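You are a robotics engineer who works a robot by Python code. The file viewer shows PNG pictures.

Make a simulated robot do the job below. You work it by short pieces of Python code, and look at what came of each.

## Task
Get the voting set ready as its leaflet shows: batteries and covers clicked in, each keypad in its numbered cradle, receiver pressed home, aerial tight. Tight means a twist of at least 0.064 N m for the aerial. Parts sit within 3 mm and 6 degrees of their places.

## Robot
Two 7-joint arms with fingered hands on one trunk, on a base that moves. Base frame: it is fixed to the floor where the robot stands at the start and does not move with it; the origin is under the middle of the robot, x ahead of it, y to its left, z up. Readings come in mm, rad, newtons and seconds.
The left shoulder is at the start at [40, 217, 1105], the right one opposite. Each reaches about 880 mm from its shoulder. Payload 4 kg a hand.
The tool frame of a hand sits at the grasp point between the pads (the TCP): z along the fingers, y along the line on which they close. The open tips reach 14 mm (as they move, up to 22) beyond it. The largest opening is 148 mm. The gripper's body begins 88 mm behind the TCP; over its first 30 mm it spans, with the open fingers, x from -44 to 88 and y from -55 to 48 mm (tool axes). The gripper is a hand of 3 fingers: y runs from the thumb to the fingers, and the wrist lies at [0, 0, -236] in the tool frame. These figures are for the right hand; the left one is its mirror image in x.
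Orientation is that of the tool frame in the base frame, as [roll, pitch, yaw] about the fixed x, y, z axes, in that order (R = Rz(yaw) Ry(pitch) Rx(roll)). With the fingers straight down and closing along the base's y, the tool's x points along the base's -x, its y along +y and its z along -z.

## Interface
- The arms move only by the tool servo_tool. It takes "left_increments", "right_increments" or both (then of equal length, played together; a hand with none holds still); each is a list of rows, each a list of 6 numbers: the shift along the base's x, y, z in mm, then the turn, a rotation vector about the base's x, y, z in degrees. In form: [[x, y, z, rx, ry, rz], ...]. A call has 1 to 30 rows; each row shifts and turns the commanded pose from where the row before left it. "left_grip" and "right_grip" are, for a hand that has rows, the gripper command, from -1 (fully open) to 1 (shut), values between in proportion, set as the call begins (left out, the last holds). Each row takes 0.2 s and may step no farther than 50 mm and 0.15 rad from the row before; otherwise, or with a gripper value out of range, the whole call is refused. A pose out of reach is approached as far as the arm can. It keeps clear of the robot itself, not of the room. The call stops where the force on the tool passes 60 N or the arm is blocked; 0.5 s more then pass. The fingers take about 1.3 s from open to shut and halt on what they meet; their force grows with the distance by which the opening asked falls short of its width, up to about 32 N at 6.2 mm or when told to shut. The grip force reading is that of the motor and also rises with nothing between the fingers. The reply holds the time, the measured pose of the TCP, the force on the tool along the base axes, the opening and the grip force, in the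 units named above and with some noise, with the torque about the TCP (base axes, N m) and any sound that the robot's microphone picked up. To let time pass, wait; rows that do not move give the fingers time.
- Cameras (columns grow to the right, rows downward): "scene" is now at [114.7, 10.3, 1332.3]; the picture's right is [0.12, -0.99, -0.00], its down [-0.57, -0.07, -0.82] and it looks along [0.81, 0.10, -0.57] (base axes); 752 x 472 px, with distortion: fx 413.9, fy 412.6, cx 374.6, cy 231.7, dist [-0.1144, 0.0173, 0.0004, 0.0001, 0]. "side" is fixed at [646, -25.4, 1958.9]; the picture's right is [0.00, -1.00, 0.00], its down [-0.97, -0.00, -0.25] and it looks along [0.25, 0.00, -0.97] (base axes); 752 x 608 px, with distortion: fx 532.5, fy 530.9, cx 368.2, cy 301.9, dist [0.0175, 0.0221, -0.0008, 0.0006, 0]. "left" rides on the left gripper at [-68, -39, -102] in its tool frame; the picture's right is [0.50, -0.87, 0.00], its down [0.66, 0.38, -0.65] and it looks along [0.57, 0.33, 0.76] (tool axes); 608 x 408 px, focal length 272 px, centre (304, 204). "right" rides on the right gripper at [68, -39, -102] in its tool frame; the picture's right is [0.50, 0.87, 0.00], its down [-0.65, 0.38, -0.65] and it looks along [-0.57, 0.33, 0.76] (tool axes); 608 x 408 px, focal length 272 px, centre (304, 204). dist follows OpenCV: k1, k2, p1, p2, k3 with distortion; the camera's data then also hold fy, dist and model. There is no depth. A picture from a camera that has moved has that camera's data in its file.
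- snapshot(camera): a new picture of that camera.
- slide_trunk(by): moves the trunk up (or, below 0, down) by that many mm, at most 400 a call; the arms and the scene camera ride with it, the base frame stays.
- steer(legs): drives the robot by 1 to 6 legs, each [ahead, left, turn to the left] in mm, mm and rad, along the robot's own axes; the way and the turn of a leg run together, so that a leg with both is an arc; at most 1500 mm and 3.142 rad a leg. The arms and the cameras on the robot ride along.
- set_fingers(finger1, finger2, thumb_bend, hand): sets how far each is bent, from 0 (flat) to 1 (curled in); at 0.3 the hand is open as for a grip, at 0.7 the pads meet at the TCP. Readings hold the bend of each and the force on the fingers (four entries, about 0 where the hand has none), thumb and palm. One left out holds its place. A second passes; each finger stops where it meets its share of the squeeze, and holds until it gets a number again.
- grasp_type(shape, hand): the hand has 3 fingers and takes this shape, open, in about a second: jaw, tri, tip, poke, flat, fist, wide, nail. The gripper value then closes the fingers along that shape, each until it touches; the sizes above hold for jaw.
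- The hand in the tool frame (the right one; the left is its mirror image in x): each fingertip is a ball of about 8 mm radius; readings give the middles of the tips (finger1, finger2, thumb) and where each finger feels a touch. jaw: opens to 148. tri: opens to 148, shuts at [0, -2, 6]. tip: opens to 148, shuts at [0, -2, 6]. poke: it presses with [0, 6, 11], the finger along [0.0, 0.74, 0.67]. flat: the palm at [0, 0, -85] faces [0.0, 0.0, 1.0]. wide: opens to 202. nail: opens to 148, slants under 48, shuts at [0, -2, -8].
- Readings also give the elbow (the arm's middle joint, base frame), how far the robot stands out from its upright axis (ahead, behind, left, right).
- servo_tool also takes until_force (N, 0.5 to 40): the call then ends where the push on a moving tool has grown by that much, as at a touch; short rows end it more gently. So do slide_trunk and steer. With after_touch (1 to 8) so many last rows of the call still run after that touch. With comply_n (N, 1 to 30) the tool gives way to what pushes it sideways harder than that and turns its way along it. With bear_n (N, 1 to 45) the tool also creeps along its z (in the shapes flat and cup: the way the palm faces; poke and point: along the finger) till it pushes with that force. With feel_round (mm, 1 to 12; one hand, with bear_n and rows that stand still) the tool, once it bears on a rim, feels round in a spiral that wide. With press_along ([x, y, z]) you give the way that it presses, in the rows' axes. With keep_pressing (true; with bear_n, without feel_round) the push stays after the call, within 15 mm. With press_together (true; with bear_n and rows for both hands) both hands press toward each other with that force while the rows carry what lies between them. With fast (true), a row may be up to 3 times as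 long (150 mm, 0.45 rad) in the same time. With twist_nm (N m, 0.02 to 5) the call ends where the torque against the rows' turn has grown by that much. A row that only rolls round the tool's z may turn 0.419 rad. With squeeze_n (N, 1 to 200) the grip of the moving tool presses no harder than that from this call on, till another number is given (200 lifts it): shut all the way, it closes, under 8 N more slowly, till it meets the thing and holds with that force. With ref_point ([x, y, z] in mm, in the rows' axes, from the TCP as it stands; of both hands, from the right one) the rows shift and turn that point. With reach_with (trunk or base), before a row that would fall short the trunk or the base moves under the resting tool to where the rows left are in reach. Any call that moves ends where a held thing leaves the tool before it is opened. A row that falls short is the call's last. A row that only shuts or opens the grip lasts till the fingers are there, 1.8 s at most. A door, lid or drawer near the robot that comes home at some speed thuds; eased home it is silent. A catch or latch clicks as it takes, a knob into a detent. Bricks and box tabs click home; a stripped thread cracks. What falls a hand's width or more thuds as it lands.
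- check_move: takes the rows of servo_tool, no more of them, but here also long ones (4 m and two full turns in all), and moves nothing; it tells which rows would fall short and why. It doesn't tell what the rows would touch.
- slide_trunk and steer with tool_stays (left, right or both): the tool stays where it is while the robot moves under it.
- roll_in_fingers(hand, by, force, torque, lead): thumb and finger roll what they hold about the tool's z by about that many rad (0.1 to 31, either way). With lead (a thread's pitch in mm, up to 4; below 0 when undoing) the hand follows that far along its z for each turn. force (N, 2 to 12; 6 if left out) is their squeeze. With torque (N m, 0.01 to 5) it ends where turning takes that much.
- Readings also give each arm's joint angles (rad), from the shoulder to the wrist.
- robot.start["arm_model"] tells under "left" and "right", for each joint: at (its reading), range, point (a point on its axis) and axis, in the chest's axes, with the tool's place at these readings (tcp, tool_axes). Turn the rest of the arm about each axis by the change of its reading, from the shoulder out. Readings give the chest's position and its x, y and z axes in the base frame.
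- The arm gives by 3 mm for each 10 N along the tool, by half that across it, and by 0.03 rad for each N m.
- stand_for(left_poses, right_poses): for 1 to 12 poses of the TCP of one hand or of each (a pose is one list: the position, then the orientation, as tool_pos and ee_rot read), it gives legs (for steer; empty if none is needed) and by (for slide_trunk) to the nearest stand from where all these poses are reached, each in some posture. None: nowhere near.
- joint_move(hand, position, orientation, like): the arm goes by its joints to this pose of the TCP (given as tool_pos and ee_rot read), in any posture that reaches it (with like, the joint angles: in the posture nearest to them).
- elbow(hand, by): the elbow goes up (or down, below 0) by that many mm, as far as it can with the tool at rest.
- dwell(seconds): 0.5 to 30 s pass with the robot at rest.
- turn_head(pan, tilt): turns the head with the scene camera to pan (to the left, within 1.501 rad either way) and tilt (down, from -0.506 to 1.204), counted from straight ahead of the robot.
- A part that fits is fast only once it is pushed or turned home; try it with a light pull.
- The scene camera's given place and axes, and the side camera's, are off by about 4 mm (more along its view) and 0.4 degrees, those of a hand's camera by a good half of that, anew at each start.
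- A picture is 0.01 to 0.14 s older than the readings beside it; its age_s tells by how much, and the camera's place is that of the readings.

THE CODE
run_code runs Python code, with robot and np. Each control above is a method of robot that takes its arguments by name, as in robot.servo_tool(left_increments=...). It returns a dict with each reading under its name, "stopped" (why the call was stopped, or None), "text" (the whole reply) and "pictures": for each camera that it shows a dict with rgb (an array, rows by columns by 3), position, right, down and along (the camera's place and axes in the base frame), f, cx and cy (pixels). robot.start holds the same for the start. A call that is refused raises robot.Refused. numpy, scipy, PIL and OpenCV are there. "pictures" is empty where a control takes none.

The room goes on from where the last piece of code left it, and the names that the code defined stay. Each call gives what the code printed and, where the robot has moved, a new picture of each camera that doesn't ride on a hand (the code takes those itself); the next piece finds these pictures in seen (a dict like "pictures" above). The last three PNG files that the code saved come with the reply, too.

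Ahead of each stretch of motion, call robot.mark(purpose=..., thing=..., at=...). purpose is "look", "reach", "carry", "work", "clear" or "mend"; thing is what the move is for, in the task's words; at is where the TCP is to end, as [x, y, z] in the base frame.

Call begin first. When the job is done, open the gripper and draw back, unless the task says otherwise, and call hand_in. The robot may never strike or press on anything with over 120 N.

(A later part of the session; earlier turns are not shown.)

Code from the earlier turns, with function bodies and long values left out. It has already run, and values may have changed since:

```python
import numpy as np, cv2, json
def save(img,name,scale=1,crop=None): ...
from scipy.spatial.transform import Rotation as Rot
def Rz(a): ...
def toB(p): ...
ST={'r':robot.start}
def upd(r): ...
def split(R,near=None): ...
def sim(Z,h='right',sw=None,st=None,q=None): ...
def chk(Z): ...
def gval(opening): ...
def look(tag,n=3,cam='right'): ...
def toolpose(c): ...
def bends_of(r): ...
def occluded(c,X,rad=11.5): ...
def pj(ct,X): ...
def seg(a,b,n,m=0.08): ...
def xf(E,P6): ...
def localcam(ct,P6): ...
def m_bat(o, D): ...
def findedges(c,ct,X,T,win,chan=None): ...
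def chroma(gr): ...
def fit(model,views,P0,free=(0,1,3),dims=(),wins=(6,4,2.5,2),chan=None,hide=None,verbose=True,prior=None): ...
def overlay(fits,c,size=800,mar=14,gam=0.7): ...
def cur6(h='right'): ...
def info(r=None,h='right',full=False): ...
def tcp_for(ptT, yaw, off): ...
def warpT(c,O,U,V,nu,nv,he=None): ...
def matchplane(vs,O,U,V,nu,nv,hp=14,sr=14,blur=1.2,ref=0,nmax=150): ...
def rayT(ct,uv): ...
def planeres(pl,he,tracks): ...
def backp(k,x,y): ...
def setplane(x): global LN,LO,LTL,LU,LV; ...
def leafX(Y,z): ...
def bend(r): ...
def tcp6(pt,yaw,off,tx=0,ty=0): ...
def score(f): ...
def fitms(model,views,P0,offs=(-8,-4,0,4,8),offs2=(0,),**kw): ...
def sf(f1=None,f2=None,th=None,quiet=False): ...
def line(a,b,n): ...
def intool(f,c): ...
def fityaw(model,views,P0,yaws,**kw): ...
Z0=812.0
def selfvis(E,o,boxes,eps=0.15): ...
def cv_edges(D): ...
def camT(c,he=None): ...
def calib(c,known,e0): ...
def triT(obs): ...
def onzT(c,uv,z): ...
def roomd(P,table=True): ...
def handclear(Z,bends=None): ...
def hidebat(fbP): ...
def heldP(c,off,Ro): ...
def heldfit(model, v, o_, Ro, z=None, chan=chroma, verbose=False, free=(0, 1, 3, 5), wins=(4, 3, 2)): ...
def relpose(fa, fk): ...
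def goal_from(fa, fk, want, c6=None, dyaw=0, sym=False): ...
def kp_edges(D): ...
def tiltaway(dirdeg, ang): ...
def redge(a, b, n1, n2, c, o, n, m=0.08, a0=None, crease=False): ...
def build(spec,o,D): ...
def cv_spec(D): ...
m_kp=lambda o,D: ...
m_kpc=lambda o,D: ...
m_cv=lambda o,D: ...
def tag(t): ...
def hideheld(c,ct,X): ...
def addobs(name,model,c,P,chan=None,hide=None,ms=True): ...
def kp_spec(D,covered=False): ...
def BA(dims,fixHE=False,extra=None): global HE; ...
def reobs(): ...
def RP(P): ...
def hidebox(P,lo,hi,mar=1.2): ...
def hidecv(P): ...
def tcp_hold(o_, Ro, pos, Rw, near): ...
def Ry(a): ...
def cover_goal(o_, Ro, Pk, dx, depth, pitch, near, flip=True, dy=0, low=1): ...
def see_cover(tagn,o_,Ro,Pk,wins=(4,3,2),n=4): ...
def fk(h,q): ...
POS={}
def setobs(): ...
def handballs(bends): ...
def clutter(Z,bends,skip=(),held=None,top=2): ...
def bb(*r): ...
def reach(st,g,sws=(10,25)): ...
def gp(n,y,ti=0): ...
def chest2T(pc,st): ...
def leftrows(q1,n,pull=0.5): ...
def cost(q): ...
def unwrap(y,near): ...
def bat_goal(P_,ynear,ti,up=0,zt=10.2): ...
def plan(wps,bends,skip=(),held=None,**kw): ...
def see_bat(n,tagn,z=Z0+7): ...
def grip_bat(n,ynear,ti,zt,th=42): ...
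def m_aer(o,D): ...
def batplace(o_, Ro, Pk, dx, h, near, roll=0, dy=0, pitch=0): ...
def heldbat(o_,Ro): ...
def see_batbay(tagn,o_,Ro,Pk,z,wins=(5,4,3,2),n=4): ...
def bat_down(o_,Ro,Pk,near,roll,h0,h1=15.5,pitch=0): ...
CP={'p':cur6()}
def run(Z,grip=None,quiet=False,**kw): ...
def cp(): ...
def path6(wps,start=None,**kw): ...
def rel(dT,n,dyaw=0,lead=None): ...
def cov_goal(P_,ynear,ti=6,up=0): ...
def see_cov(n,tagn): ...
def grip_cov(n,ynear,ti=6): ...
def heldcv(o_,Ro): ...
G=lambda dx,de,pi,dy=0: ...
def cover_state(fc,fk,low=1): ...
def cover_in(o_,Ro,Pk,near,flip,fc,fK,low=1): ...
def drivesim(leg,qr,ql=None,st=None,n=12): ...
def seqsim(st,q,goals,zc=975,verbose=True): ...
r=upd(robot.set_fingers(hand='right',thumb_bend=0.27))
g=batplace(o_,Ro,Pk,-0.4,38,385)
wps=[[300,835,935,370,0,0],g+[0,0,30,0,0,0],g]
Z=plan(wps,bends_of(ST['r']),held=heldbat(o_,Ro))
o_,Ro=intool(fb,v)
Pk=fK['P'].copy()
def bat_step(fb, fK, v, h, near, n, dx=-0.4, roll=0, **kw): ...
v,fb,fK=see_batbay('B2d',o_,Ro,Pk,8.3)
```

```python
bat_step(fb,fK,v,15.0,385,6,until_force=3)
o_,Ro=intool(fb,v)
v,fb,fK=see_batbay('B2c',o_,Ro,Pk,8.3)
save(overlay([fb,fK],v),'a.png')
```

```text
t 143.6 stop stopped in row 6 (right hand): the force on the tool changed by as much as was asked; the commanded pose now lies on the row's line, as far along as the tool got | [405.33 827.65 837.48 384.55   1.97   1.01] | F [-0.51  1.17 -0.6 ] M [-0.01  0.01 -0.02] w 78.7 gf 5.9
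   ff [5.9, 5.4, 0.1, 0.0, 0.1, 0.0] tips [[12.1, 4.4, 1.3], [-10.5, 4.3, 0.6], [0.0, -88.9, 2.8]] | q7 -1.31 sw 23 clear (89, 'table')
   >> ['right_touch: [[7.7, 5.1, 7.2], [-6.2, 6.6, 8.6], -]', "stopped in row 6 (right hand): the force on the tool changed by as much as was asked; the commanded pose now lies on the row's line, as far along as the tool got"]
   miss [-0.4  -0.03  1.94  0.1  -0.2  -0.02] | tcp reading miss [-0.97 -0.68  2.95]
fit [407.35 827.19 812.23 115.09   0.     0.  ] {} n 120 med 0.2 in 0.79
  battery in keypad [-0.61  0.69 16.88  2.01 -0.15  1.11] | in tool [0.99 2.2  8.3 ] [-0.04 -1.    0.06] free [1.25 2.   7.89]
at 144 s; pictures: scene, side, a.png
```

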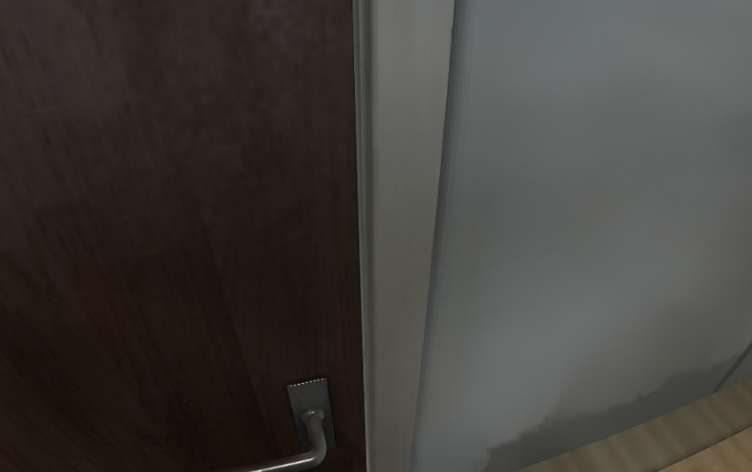

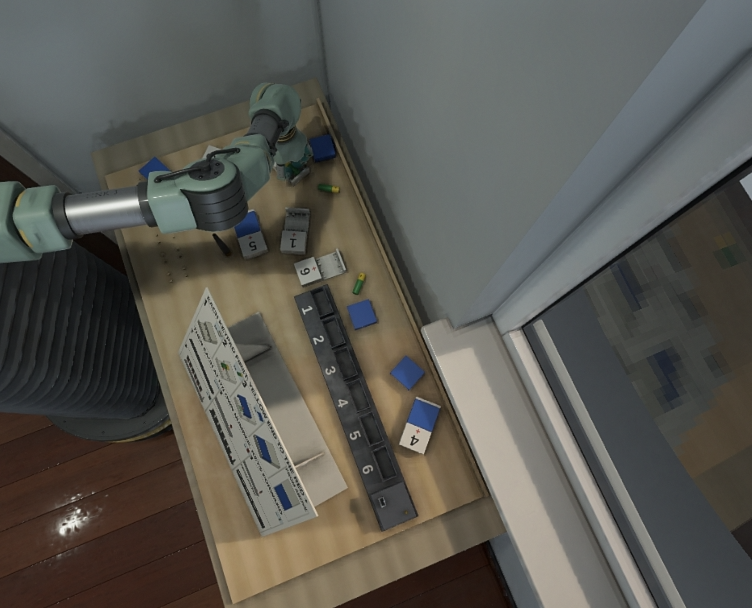

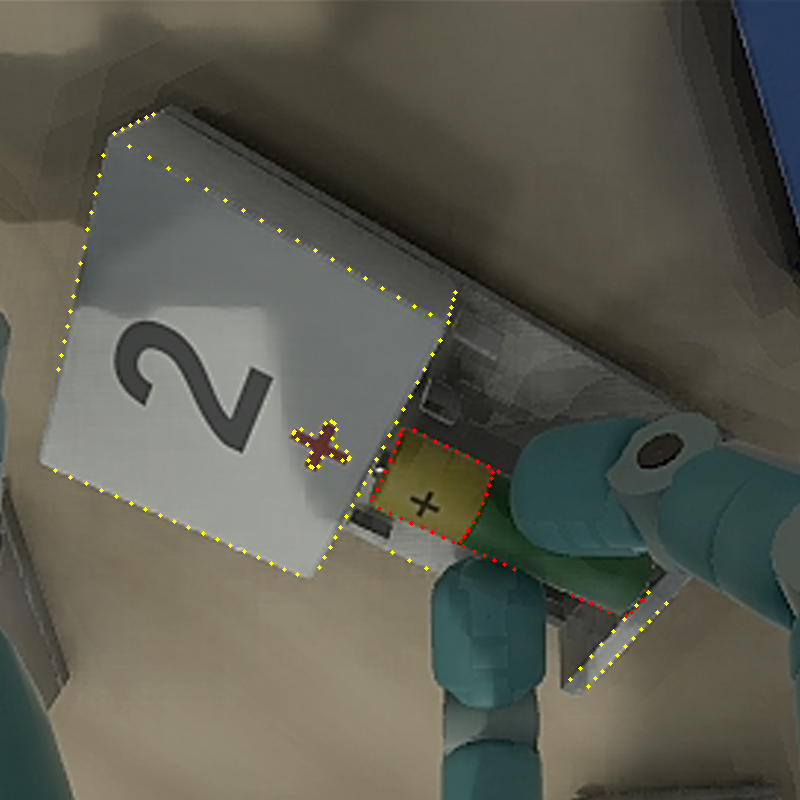

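```python
robot.mark(purpose='work',thing='battery of keypad 2',at=toB(cur6()[:3]-[0,0,5]).tolist())
r=upd(robot.set_fingers(hand='right',finger1=0.9,finger2=0.9));info()
o_,Ro=intool(fb,v)
v,fb,fK=see_batbay('B2q',o_,Ro,Pk,None)
save(overlay([fb,fK],v),'a.png')
```

```text
t 144.5 stop None | [404.98 826.96 836.57 384.51   1.96   1.1 ] | F [ 0.5   0.99 -0.9 ] M [ 0.01 -0.02 -0.06] w 75.4 gf 11.0
   ff [10.8, 10.5, 0.1, 0.0, 0.1, 0.0] tips [[12.5, 0.1, 1.1], [-11.2, 0.7, -0.3], [0.0, -88.9, 2.8]] | q7 -1.31 sw 23 clear (89, 'table')
   >> ['right_mean force: [0.03, -0.11, -0.02]', 'right_touch: [[6.5, 1.5, 8.1], [-5.6, 2.1, 8.5], -]']
fit [404.98 829.55 811.77 114.89   0.     0.  ] {} n 108 med 0.4 in 0.70
  battery in keypad [-3.97 -1.03 18.68  2.67 -0.07  1.19] | in tool [2.14 1.85 6.04] [-0.05 -1.    0.06] free [2.14 1.86 6.04]
at 145 s; pictures: scene, side, a.png
```

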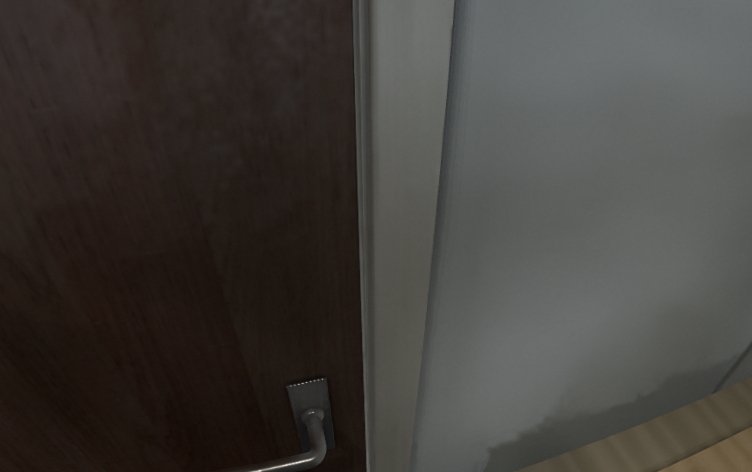

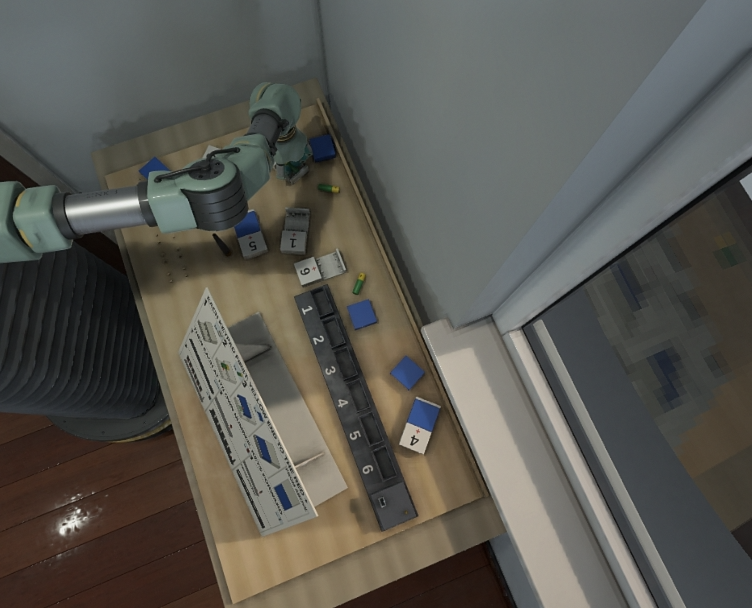

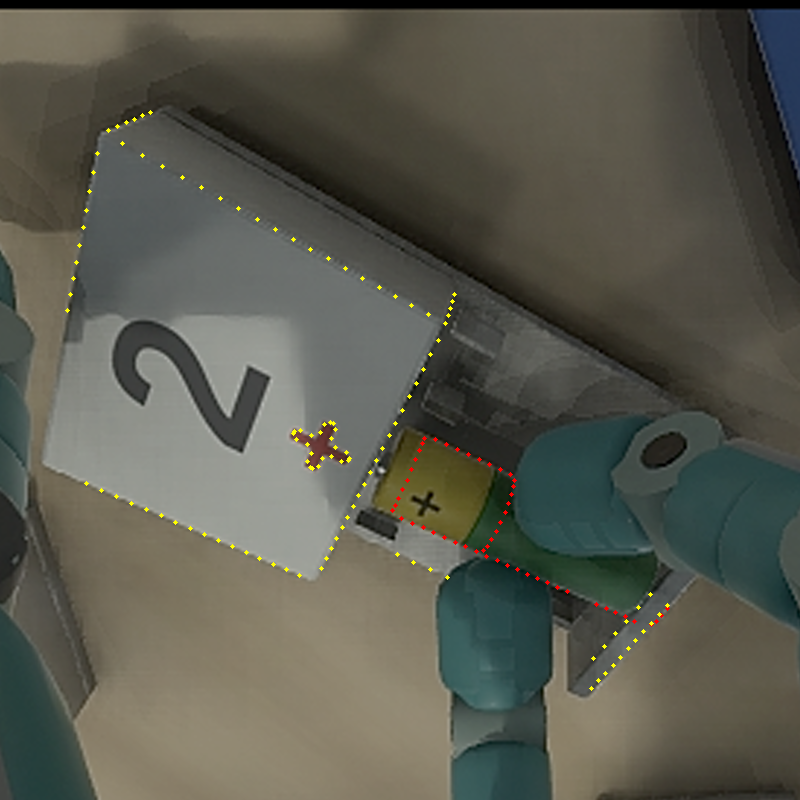

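```python
CP['p']=cur6();Pk=fK['P'].copy();Pk[2]=Z0
run(rel([0,0,-11],8),until_force=17)
def see_seated(tagn,Pk,hs=(11.7,14,16.5),n=4):
    v=look(tagn,n);P_=Pk.copy();P_[2]=Z0+12
    fK=fit(m_kp,[v],Pk,free=(0,1,2,3),hide=hidebox(P_,[-24.5,-7,-7],[25.5,7,12],0.8),wins=(5,3,2));best=None
    for h in hs:
        P_=fK['P'].copy();P_[2]+=h;fb=fit(m_bat,[v],P_,free=(0,1,2,3,5),chan=chroma,wins=(3,2),verbose=False)
        if best is None or score(fb)>score(best):best=fb
    # battery held to the bay's middle line: height from the picture
    Rk=Rz(np.radians(fK['P'][3]));c=camT(v)['position'];d=best['P'][:3]-c;s=((fK['P'][:3]-c)@Rk[:,1])/(d@Rk[:,1]);X=Rk.T@(c+s*d-fK['P'][:3])
    print('  battery free',relpose(best,fK),'| on the middle line',X);return v,best,fK
v,fb,fK=see_seated('B2p',Pk)
save(overlay([fb,fK],v),'a.png')
```

```text
t 146.5 stop None | [405.65 828.33 830.37 384.41   2.12   0.93] | F [ 0.36 -1.54  8.8 ] M [-0.01 -0.01  0.03] w 75.2 gf 13.4
   ff [13.1, 13.2, 0.0, 0.0, 0.0, 0.1] tips [[11.8, -0.5, -0.3], [-11.3, 0.0, 0.2], [0.0, -88.9, 2.8]] | q7 -1.31 sw 24 clear (82, 'table')
   >> ['right_touch: [[7.1, 0.6, 7.0], [-6.1, 2.0, 7.5], -]', 'heard: snap']
   miss [ 0.67  1.37  4.8  -0.1   0.16 -0.16] | tcp reading miss [0.45 1.17 5.83]
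fit [405.11 830.91 812.38 115.39   0.     0.  ] {} n 113 med 0.2 in 0.80
  battery free [-0.28  0.36 11.45  0.49  0.   -2.97] | on the middle line [-0.11  0.   12.02]
at 146 s; pictures: scene, side, a.png
```

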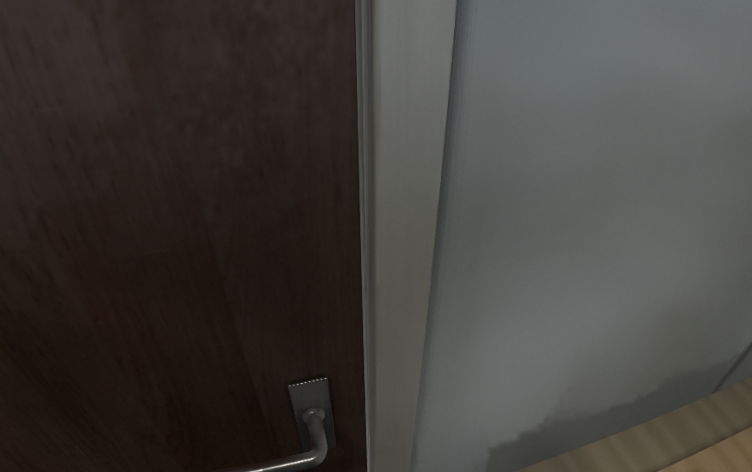

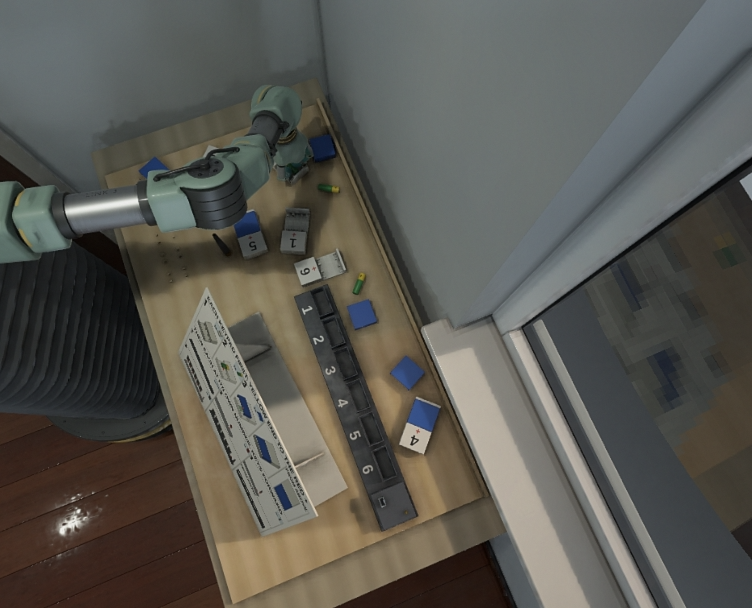

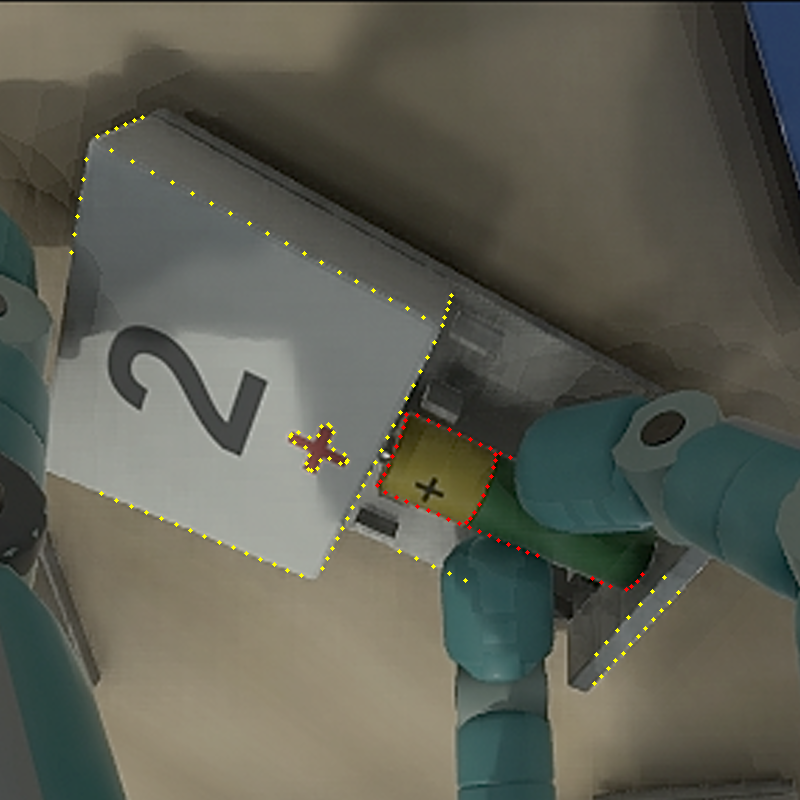

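```python
Pk=fK['P'].copy();Pk[2]=Z0
c6=cp();zc=cur6()[2];print(c6,zc)
a=c6.copy();a[2]=zc+5.5;b=a+[-6,-1,1,0,0,0];c=a+[-12,-2,0,0,0,0];d=c.copy();d[2]=zc+0.3
robot.mark(purpose='work',thing='battery of keypad 2 (light pull)',at=toB(d[:3]).tolist())
run(np.array([c6,(c6+a)/2,a,b,c,(c+d)/2,d]))
Pk[:2]+=[-12,-2]
v,fb,fK=see_seated('B2u',Pk)
save(overlay([fb,fK],v),'a.png')
```

```text
[405.03 827.09 825.84 384.5    1.97   1.08] 830.3658065174624
t 148.2 stop None | [393.4  826.66 831.76 384.45   2.02   1.05] | F [ 0.61 -0.35 -0.5 ] M [-0.02  0.01  0.02] w 75.6 gf 11.3
   ff [11.9, 10.9, 0.0, 0.1, 0.1, 0.0] tips [[11.8, -0.5, -0.3], [-11.3, 0.0, 0.2], [0.0, -88.9, 2.8]] | q7 -1.26 sw 23 clear (85, 'table')
   >> ['right_touch: [[7.3, 2.4, 6.6], [-5.4, 1.9, 7.3], -]']
   miss [ 0.37  1.56  1.09 -0.06  0.05 -0.03] | tcp reading miss [0.61 1.24 1.53]
fit [392.32 829.13 812.62 114.07   0.     0.  ] {} n 111 med 0.27 in 0.70
  battery free [-0.31 -0.79 12.77  1.47  0.   -1.71] | on the middle line [-0.7  -0.   11.48]
at 148 s; pictures: scene, side, a.png
```

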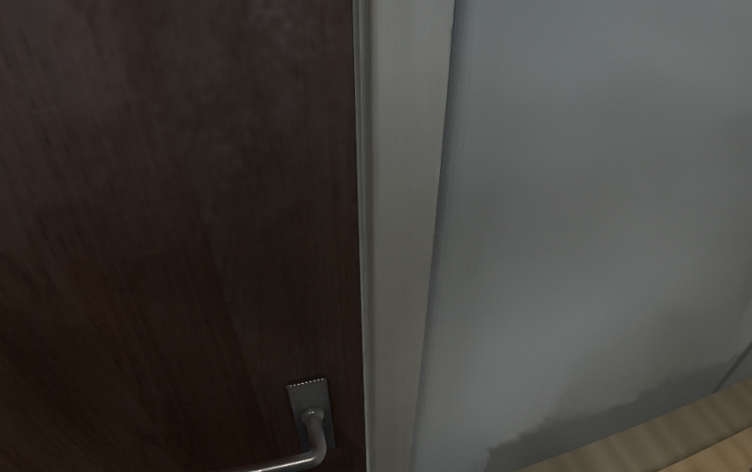

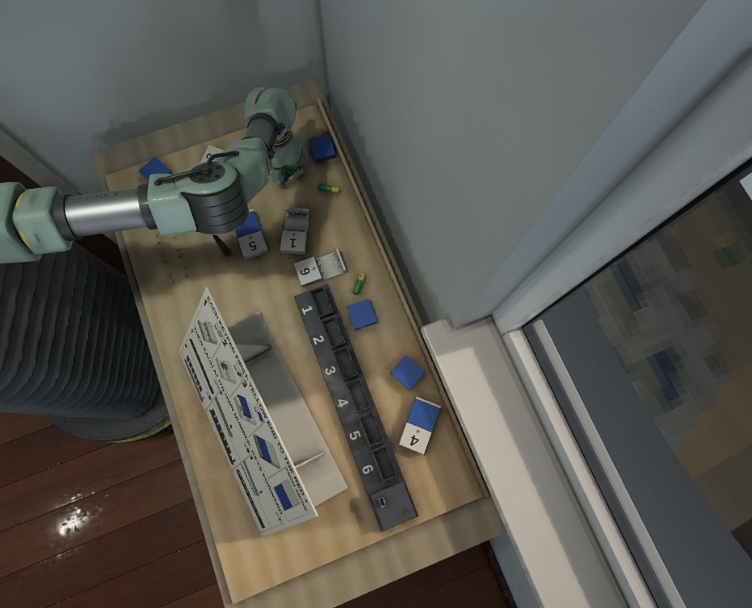

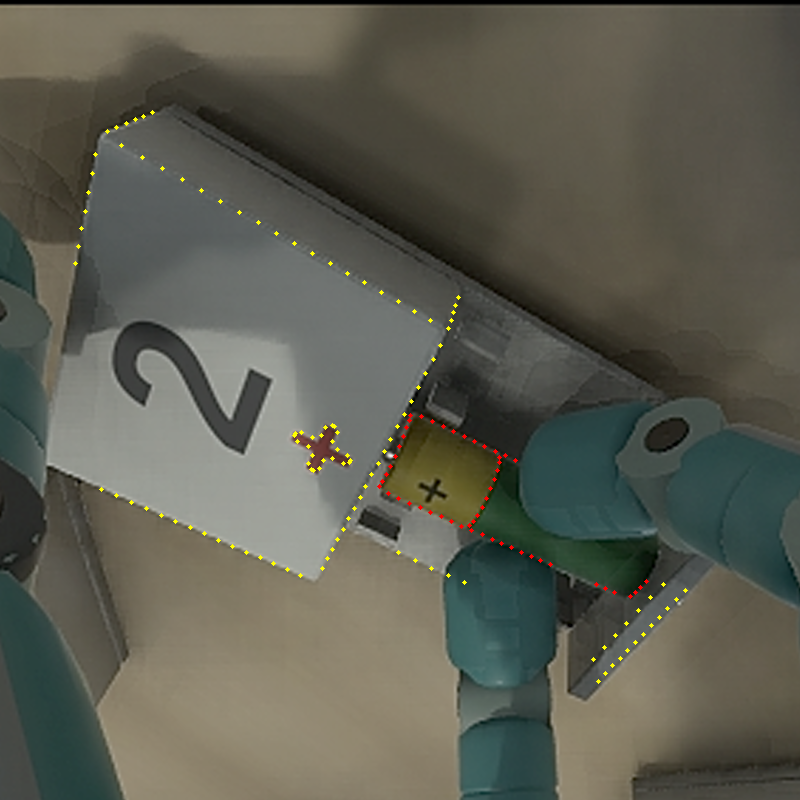

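```python
robot.mark(purpose='clear',thing='battery of keypad 2',at=toB(cur6()[:3]+[0,0,45]).tolist())
sf(21,21)
v,fb,fK=see_seated('B2r',fK['P']);POS['K2']=fK['P'].copy();POS['K2'][2]=Z0;setobs()
c6=cp();g=cov_goal(POS['C6'],443,2,30);print(g,cov_goal(POS['C6'],443,2))
wps=[c6+[0,0,42,0,0,0],[440,845,885,420,0,1],g+[0,0,10,0,0,0],g]
Z=plan(wps,bb(46,46,46),skip=());print(Z)
g0=cov_goal(POS['C6'],443,2);sim(np.vstack([Z,g0[None]]));print(clutter([g0],bb(46,46,46),(),None,4))
chk(np.vstack([Z,g0[None]]))
```

```text
t 149.5 stop None | [392.87 826.93 834.12 384.6    2.01   0.99] | F [0.02 0.32 4.2 ] M [-0.07 -0.02  0.04] w 85.7 gf 2.1
   ff [1.8, 2.5, 0.0, 0.1, 0.0, 0.0] tips [[18.3, 9.6, 6.8], [-17.7, 10.5, 6.2], [0.0, -88.9, 2.8]] | q7 -1.26 sw 23 clear (85, 'table')
   >> ['right_mean force: [0.14, -0.09, 0.73]', 'right_touch: [[20.4, 15.6, 10.3], [-20.6, 15.5, 10.9], -]']
fit [392.98 827.64 813.62 114.33   0.     0.  ] {} n 122 med 0.18 in 0.86
  battery free [-0.18  0.06 11.8   0.06  0.   -2.5 ] | on the middle line [-0.14  0.   11.91]
[474.95 857.18 860.16 443.81   0.22   1.99] [474.95 857.18 830.16 443.81   0.22   1.99]
  sim sw=None: rows 12 maxerr 0.0 minclear 41 backwall @row 10; end q [ 1.37  1.17 -1.84  0.73 -1.68  1.48 -2.78] sw 23 q7 range -2.78..-1.27
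  clutter [('K2', -9.5, 0, 52), ('lip', 13.6, 11, 17), ('C6', 16.0, 0, 14)]
  check: every row is in reach
[[393.2  825.58 831.13 384.48   1.99   1.07]
 [393.23 825.59 834.01 384.5    1.99   1.07]
 [393.92 825.88 848.96 385.02   1.96   1.07]
 [398.26 827.68 868.54 388.32   1.78   1.06]
 [407.26 831.41 876.33 395.15   1.39   1.05]
 [417.67 835.73 879.33 403.05   0.95   1.03]
 [428.19 840.08 881.86 411.02   0.51   1.02]
 [438.94 844.38 882.92 418.99   0.17   1.08]
 [450.27 848.55 880.35 426.96   0.08   1.3 ]
 [461.71 852.57 875.34 434.79   0.13   1.61]
 [470.9  855.77 868.15 441.05   0.19   1.87]
 [474.51 857.03 861.79 443.51   0.21   1.98]
 [474.95 857.18 860.16 443.81   0.22   1.99]]
  sim sw=None: rows 13 maxerr 0.0 minclear 41 backwall @row 10; end q [ 1.28  1.12 -1.82  0.64 -1.6   1.42 -2.81] sw 26 q7 range -2.81..-1.27
[('C6', 3.6, 0, 35), ('lip', 5.3, 0, 11), ('K2', 6.7, 0, 49), ('backwall', 40.9, 0, 63)]
  check: every row is in reach
right fingertips at the last pose, as now bent (base frame): [[1335.0, 104.0, 824.0], [1302.0, 95.0, 824.0], [1293.0, 195.0, 830.0]]
at 149 s; pictures: scene, side
```

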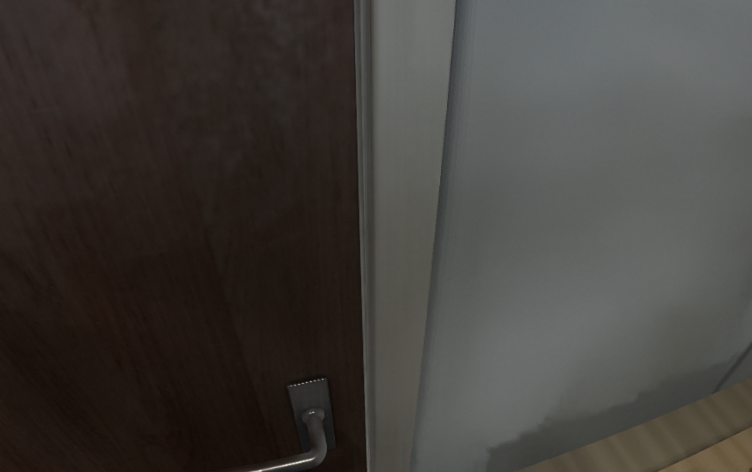

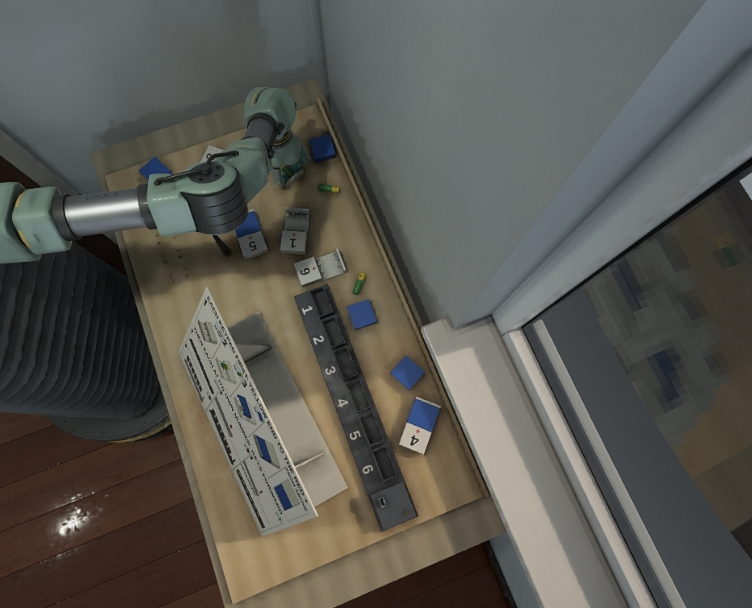

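```python
wps=[c6+[0,0,36,0,0,0]];Z1=line(c6,wps[0],3)
Z1=np.array([c6,c6+[0,0,6,0,0,0],c6+[0,0,20,0,0,0],c6+[1,0.4,33,1,0,0]])
run(Z1,quiet=True)
robot.mark(purpose='reach',thing='cover for keypad 2',at=toB(g0[:3]).tolist())
Z=path6([[425,840,880,410,0.5,1],g+[0,0,8,0,0,0],g],sm=0.7)
run(Z,grip=gval(76),squeeze_n=32)
v,f=see_cov('C6','C6a')
save(overlay(f,v,600),'a.png');save(v['rgb'],'b.png',1.5)
```

```text
t 153.0 stop None | [475.26 856.78 859.3  443.7    0.19   2.05] | F [-1.21  1.01  0.  ] M [0.02 0.02 0.01] w 74.8 gf 0.0
   ff [0.0, 0.0, 0.0, 0.1, 0.0, 0.0] tips [[37.8, 23.2, 6.1], [-40.0, 23.8, 5.9], [-0.4, -45.9, 6.2]] | q7 -2.75 sw 21 clear (41, 'backwall')
   miss [ 0.31 -0.4  -0.86 -0.11 -0.02  0.06] | tcp reading miss [ 1.71 -1.54 -1.06]
fit [491.92 853.07 812.    -6.37   0.     0.  ] {} n 69 med 0.21 in 0.97
   free [491.76 853.46 812.57  -6.38  -0.13  -0.02] in tool [-1.83 18.66 46.66] score 63
at 153 s; pictures: scene, side, a.png, b.png
```

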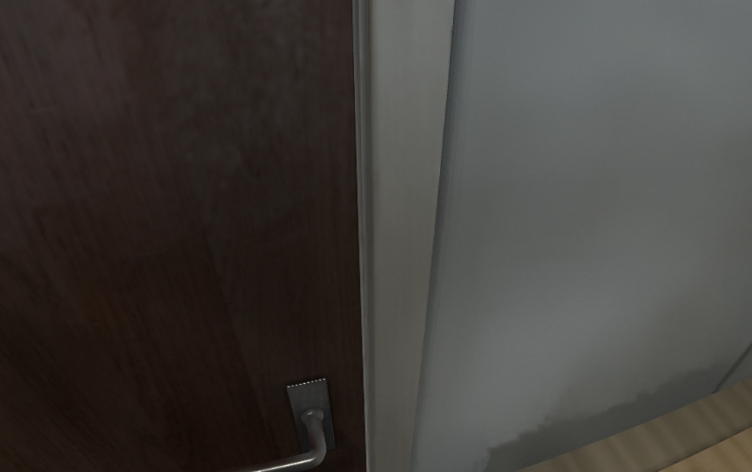

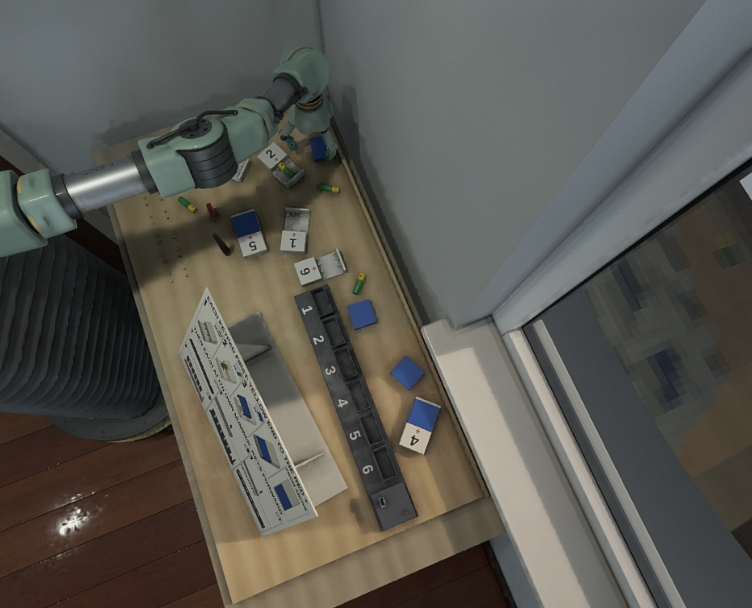

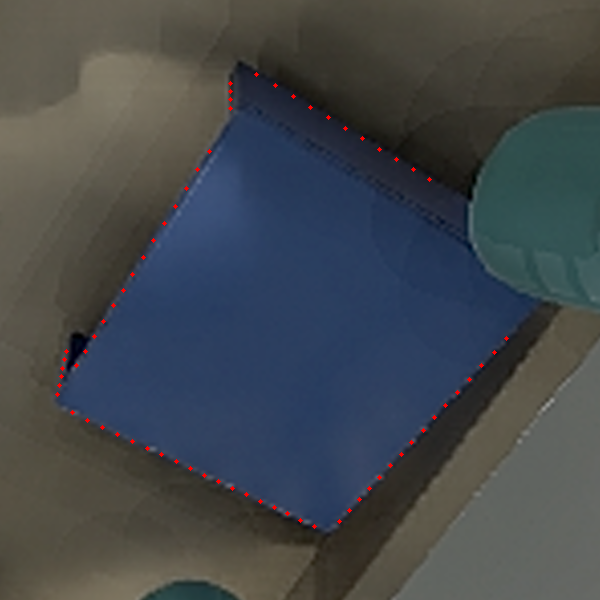

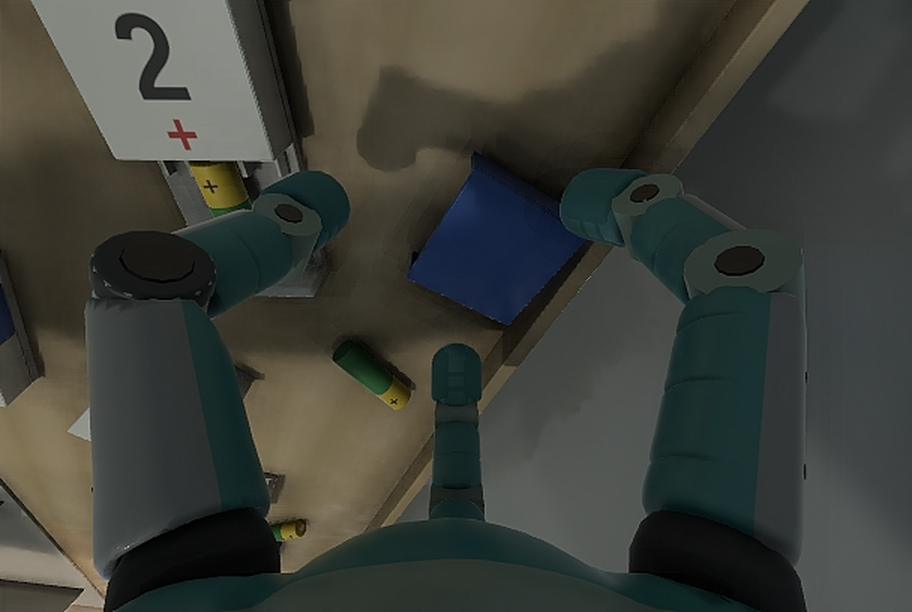

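```python
fK=fit(m_kp,[v],POS['K2'],free=(0,1,3),wins=(4,3,2));POS['K2']=fK['P'].copy();setobs()
g0=cov_goal(POS['C6'],443,2);print(clutter([g0],bb(46,46,46),(),None,4))
v,fc=grip_cov('C6',443,2)
save(overlay(fc,v,600),'a.png');save(v['rgb'],'b.png',1.5)
```

```text
fit [392.67 828.51 812.   113.8    0.     0.  ] {} n 55 med 0.17 in 0.82
[('C6', 3.6, 0, 17), ('K2', 4.4, 0, 49), ('lip', 6.8, 0, 11), ('backwall', 42.6, 0, 63)]
t 154.3 stop None | [472.05 855.09 828.99 443.57   0.29   2.03] | F [ 0.2   0.24 -0.1 ] M [0. 0. 0.] w 74.8 gf 0.2
   ff [0.1, 0.1, 0.0, 0.0, 0.0, 0.1] tips [[37.8, 23.2, 6.1], [-40.0, 23.8, 5.9], [-0.4, -45.9, 6.2]] | q7 -2.75 sw 24 clear (44, 'backwall')
   miss [-1.21 -0.06 -1.17 -0.06  0.07  0.04] | tcp reading miss [ 0.19 -0.29 -0.46]
fit [490.76 852.81 812.    -6.46   0.     0.  ] {} n 68 med 0.12 in 0.94
   free [490.7  852.94 812.14  -6.51  -0.17   0.03] in tool [-0.19 19.45 16.3 ] score 62
t 155.2 stop None | [471.98 855.17 828.92 443.56   0.27   2.04] | F [-0.52  0.85  0.2 ] M [-0.02 -0.02  0.01] w 51.6 gf 10.5
   ff [10.8, 10.7, 0.0, 0.1, 0.1, 0.0] tips [[31.9, 11.2, 6.6], [-32.5, 12.0, 7.0], [-0.4, -45.9, 6.2]] | q7 -2.75 sw 24 clear (44, 'backwall')
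   >> ['right_mean force: [-0.12, 0.0, 0.29]', 'right_touch: [[26.9, 12.0, 6.0], [-26.8, 12.7, 7.1], -]']
fit [482.71 854.43 813.15  -6.63  -0.39   2.38] {} n 65 med 0.12 in 0.92
   held [ 0.46 11.31 15.37] [[-0.    1.    0.01]
 [ 1.    0.    0.01]
 [ 0.01  0.01 -1.  ]]
at 155 s; pictures: scene, side, a.png, b.png
```

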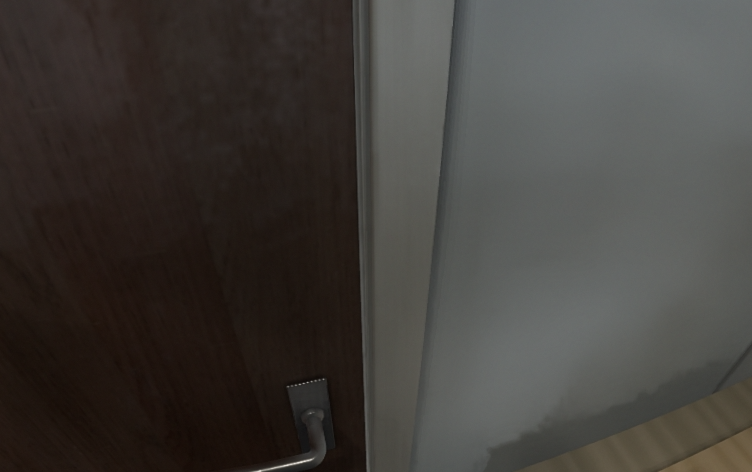

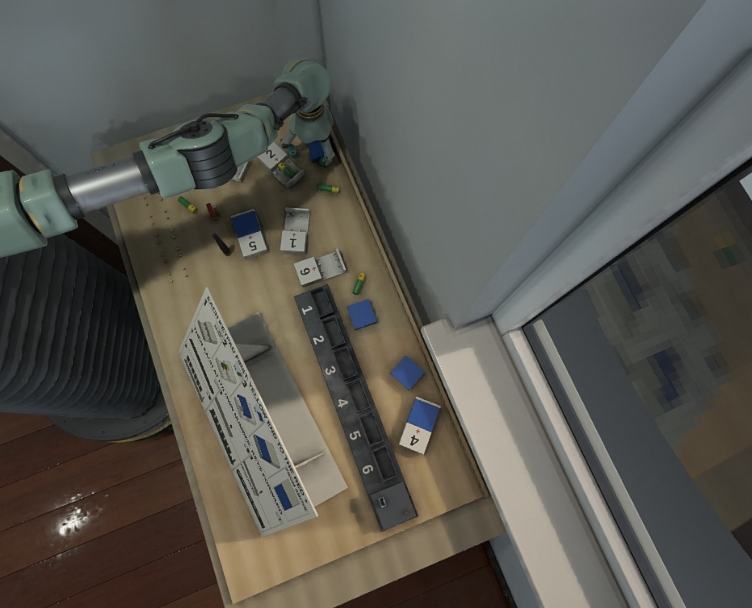

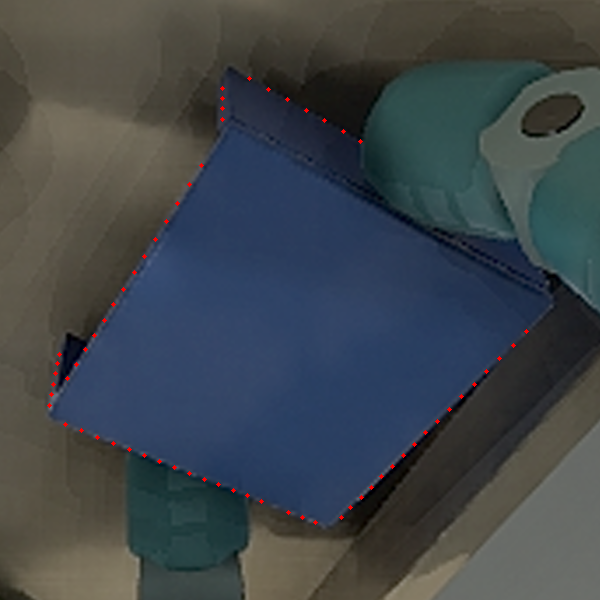

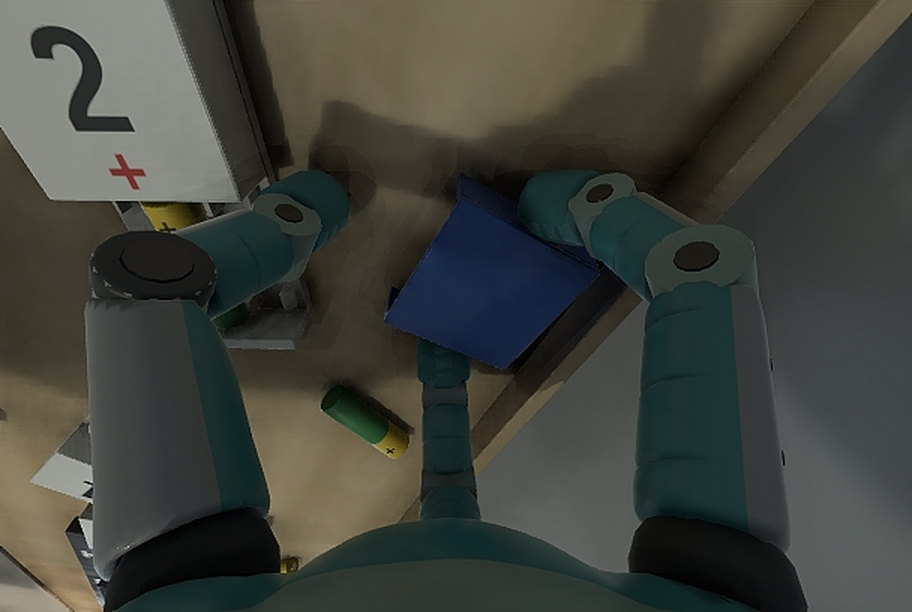

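```python
o_,Ro=intool(fc,v);POS.pop('C6');setobs();Pk=POS['K2'].copy()
g=cover_goal(o_,Ro,Pk,-2.5,-9,6,385,True,0,-1);print(g)
c6=cp();wps=[c6+[-3,0,42,0,0,0],[430,845,885,412,2,2],g+[0,0,10,0,0,0],g]
Z=plan(wps,bends_of(ST['r']),held=heldcv(o_,Ro),sm=0.8)
robot.mark(purpose='carry',thing='cover for keypad 2',at=toB(cover_goal(o_,Ro,Pk,1.4,8,0,385,True,0,-1)[:3]).tolist())
run(Z)
r=upd(robot.set_fingers(hand='right',thumb_bend=0.28));info()
v,fc,fK=see_cover('C6h',o_,Ro,Pk)
print(cover_state(fc,fK,-1))
save(overlay([fc,fK],v),'a.png')
```

```text
[387.42 838.92 862.06 383.97   5.36   1.9 ]
  sim sw=None: rows 11 maxerr 0.0 minclear 43 backwall @row 0; end q [ 1.36  1.49 -1.77  1.44 -1.81  1.3  -1.26] sw 19 q7 range -2.76..-1.26
  clutter [('K2', 5.5, 0, 50), ('lip', 9.6, 0, 83), ('backwall', 43.0, 0, 63)]
  check: every row is in reach
t 158.0 stop None | [386.89 840.34 862.63 384.11   5.45   1.94] | F [-0.47  0.18  0.2 ] M [0.03 0.01 0.02] w 51.6 gf 10.8
   ff [10.7, 10.6, 0.1, 0.0, 0.1, 0.0] tips [[32.0, 12.8, 6.5], [-32.5, 12.0, 7.0], [-0.4, -45.9, 6.2]] | q7 -1.26 sw 18 clear (92, 'leaflet')
   >> ['right_touch: [[26.2, 12.6, 6.9], [-27.6, 12.6, 6.6], -]']
   miss [-0.52  1.42  0.57  0.14  0.09  0.04] | tcp reading miss [-0.61  0.63  0.64]
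t 159.1 stop None | [386.94 840.3  862.53 384.17   5.45   1.94] | F [-0.57 -0.63  1.3 ] M [0.   0.   0.04] w 80.3 gf 10.5
   ff [10.7, 10.7, 0.0, 0.0, 0.0, 0.0] tips [[32.0, 12.8, 6.5], [-32.5, 12.0, 7.0], [0.7, -76.0, 6.5]] | q7 -1.26 sw 18 clear (92, 'leaflet')
   >> ['right_mean force: [-0.3, 0.19, 0.09]', 'right_touch: [[26.8, 13.0, 6.6], [-26.4, 12.8, 6.7], -]']
fit [391.43 831.57 845.86 -65.76   0.55   7.74] {} n 64 med 0.1 in 0.95
fit [392.78 829.67 812.72 114.09   0.     0.  ] {} n 71 med 0.15 in 0.87
  cover in keypad: centre [ 2.29  0.46 33.14] roll/pitch/yaw [-0.55 -7.74  0.15] | head edge [27.41  0.53 36.55] | in tool [ 0.39 11.43 15.6 ]
(np.float64(-2.9699498808078744), np.float64(-7.72249259719305), np.float64(7.738928690328885), np.float64(0.3976886871130082), np.float64(-0.5548740799443657), np.float64(0.1482448268715285))
at 159 s; pictures: scene, side, a.png
```

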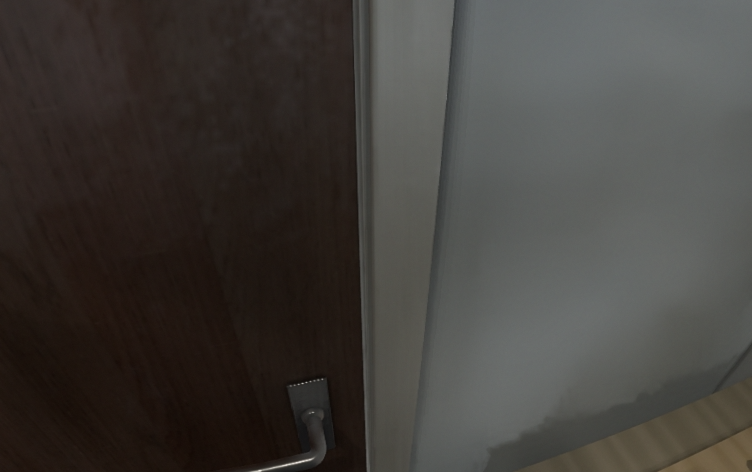

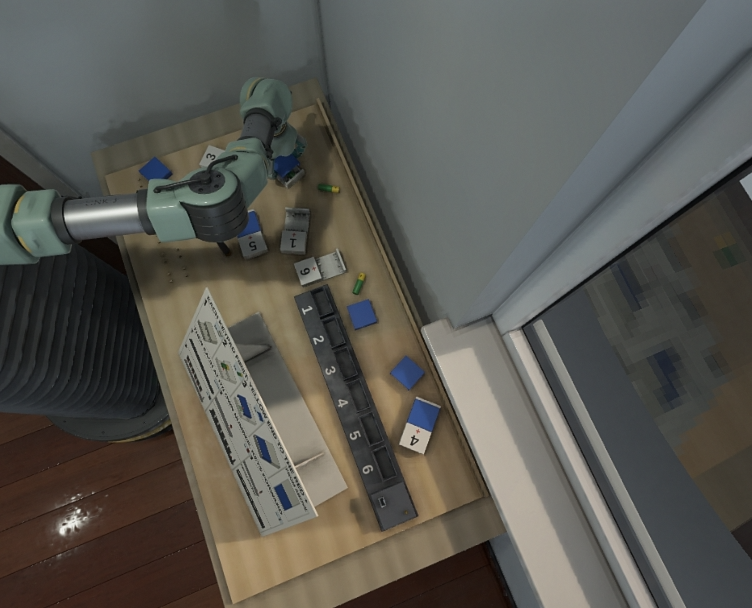

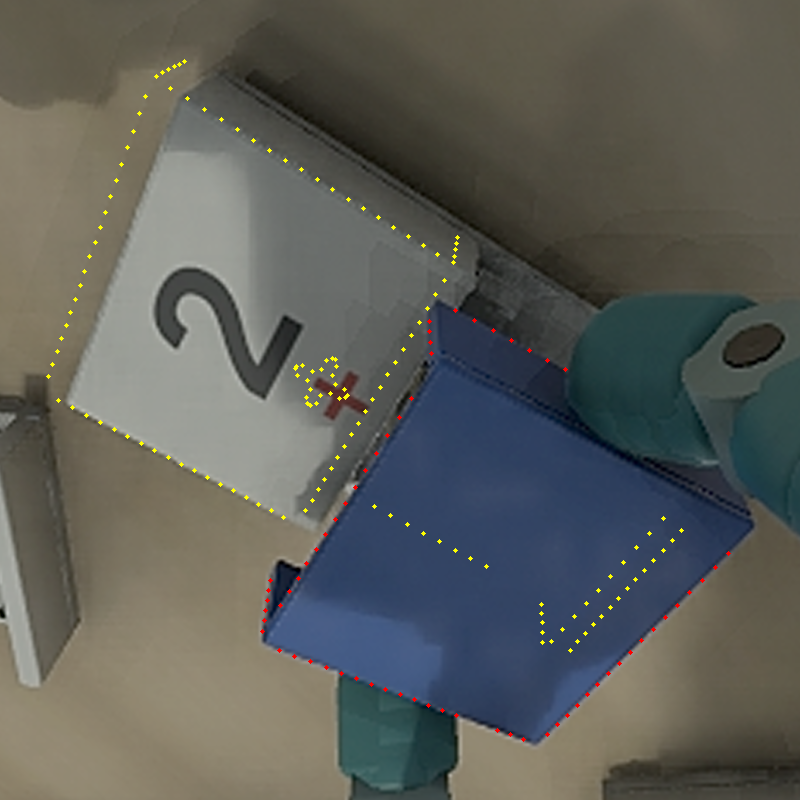

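```python
def see_cover(tagn,o_,Ro,Pk,wins=(3,2,1.5),n=4,v=None,offs=(-5,-2.5,0,2.5,5),offs2=(-2,0,2)):
    v=v or look(tagn,n);fc=fit(m_cv,[v],heldP(v,o_,Ro),free=(0,1,2,3,4,5),chan=chroma,wins=(4,3,2))
    fk=fitms(m_kp,[v],Pk,offs=offs,offs2=offs2,free=(0,1,2,3),hide=hidecv(fc['P']),wins=wins)
    Rk=RP(fk['P']);Rc=Rk.T@RP(fc['P']);d=Rk.T@(fc['P'][:3]-fk['P'][:3])
    if Rc[0,0]<0:Rc=Rc@Rz(np.pi)
    e=Rot.from_matrix(Rc).as_euler('xyz',degrees=True)
    print('  cover in keypad: centre',d,'roll/pitch/yaw',e,'| in tool',intool(fc,v)[0],'score',round(score(fk)))
    return v,fc,fk
v,fc,fK=see_cover('C6h',o_,Ro,Pk,v=v)
print(np.round(cover_state(fc,fK,-1),2))
save(overlay([fc,fK],v),'a.png')
```

```text
fit [391.43 831.57 845.86 -65.76   0.55   7.74] {} n 64 med 0.1 in 0.95
fit [394.05 825.99 812.44 113.92   0.     0.  ] {} n 87 med 0.13 in 0.89
  cover in keypad: centre [ 6.17  0.13 33.42] roll/pitch/yaw [-0.55 -7.74  0.32] | in tool [ 0.39 11.43 15.6 ] score 82
[-6.85 -8.    7.74 -0.01 -0.55  0.32]
at 159 s; pictures: a.png
```

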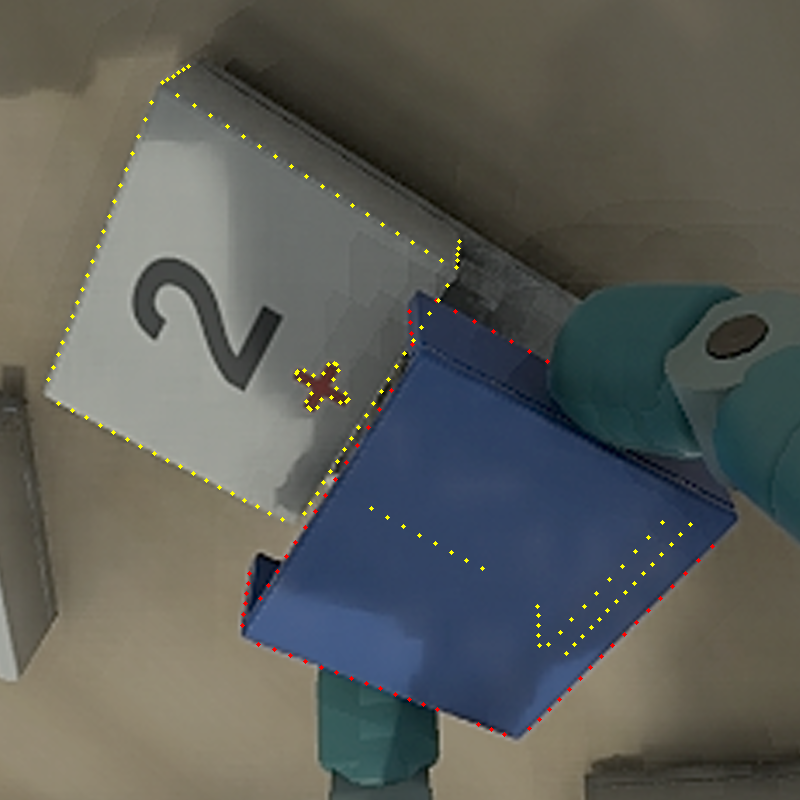

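```python
def cover_step(fc,fK,v,a,near,flip,low,n,**kw):
    o_,Ro=intool(fc,v);p,R=toolpose(v);s=np.r_[p,split(R,near)];g=cover_goal(o_,Ro,fK['P']*[1,1,1,1,0,0],*a,near,flip,0,low)
    m=g.copy();m[2]=(s[2]*0.45+g[2]*0.55)
    return run(np.vstack([line(s,m,n//2),line(m,g,n-n//2)[1:]]),**kw)
o_,Ro=intool(fc,v);Pk=fK['P'].copy();Pk[2]=Z0
cover_step(fc,fK,v,(-2.5,1.5,6),385,True,-1,4,until_force=4)
v,fc,fK=see_cover('C6d',o_,Ro,Pk)
print(np.round(cover_state(fc,fK,-1),2))
save(overlay([fc,fK],v),'a.png')
```

```text
t 160.3 stop None | [387.87 836.22 852.8  383.52   3.64   1.9 ] | F [-0.18 -0.47  1.1 ] M [ 0.01  0.01 -0.01] w 80.7 gf 10.4
   ff [10.7, 10.7, 0.0, 0.0, 0.1, 0.0] tips [[32.0, 12.8, 6.5], [-32.5, 12.0, 7.0], [0.9, -77.8, 7.2]] | q7 -1.25 sw 19 clear (93, 'leaflet')
   >> ['right_touch: [[27.2, 13.2, 7.2], [-27.4, 13.0, 6.9], -]']
   miss [-0.89 -0.79  0.84 -0.38 -0.01  0.19] | tcp reading miss [-0.27 -1.35  0.64]
fit [392.3  826.98 836.5  -66.37  -0.14   6.02] {} n 64 med 0.11 in 0.97
fit [393.89 825.22 813.42 114.07   0.     0.  ] {} n 90 med 0.2 in 0.81
  cover in keypad: centre [ 2.26  0.73 23.08] roll/pitch/yaw [ 0.14 -6.02 -0.44] | in tool [ 0.46 11.38 15.53] score 75
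[-2.85  1.58  6.02  0.92  0.14 -0.44]
at 160 s; pictures: scene, side, a.png
```

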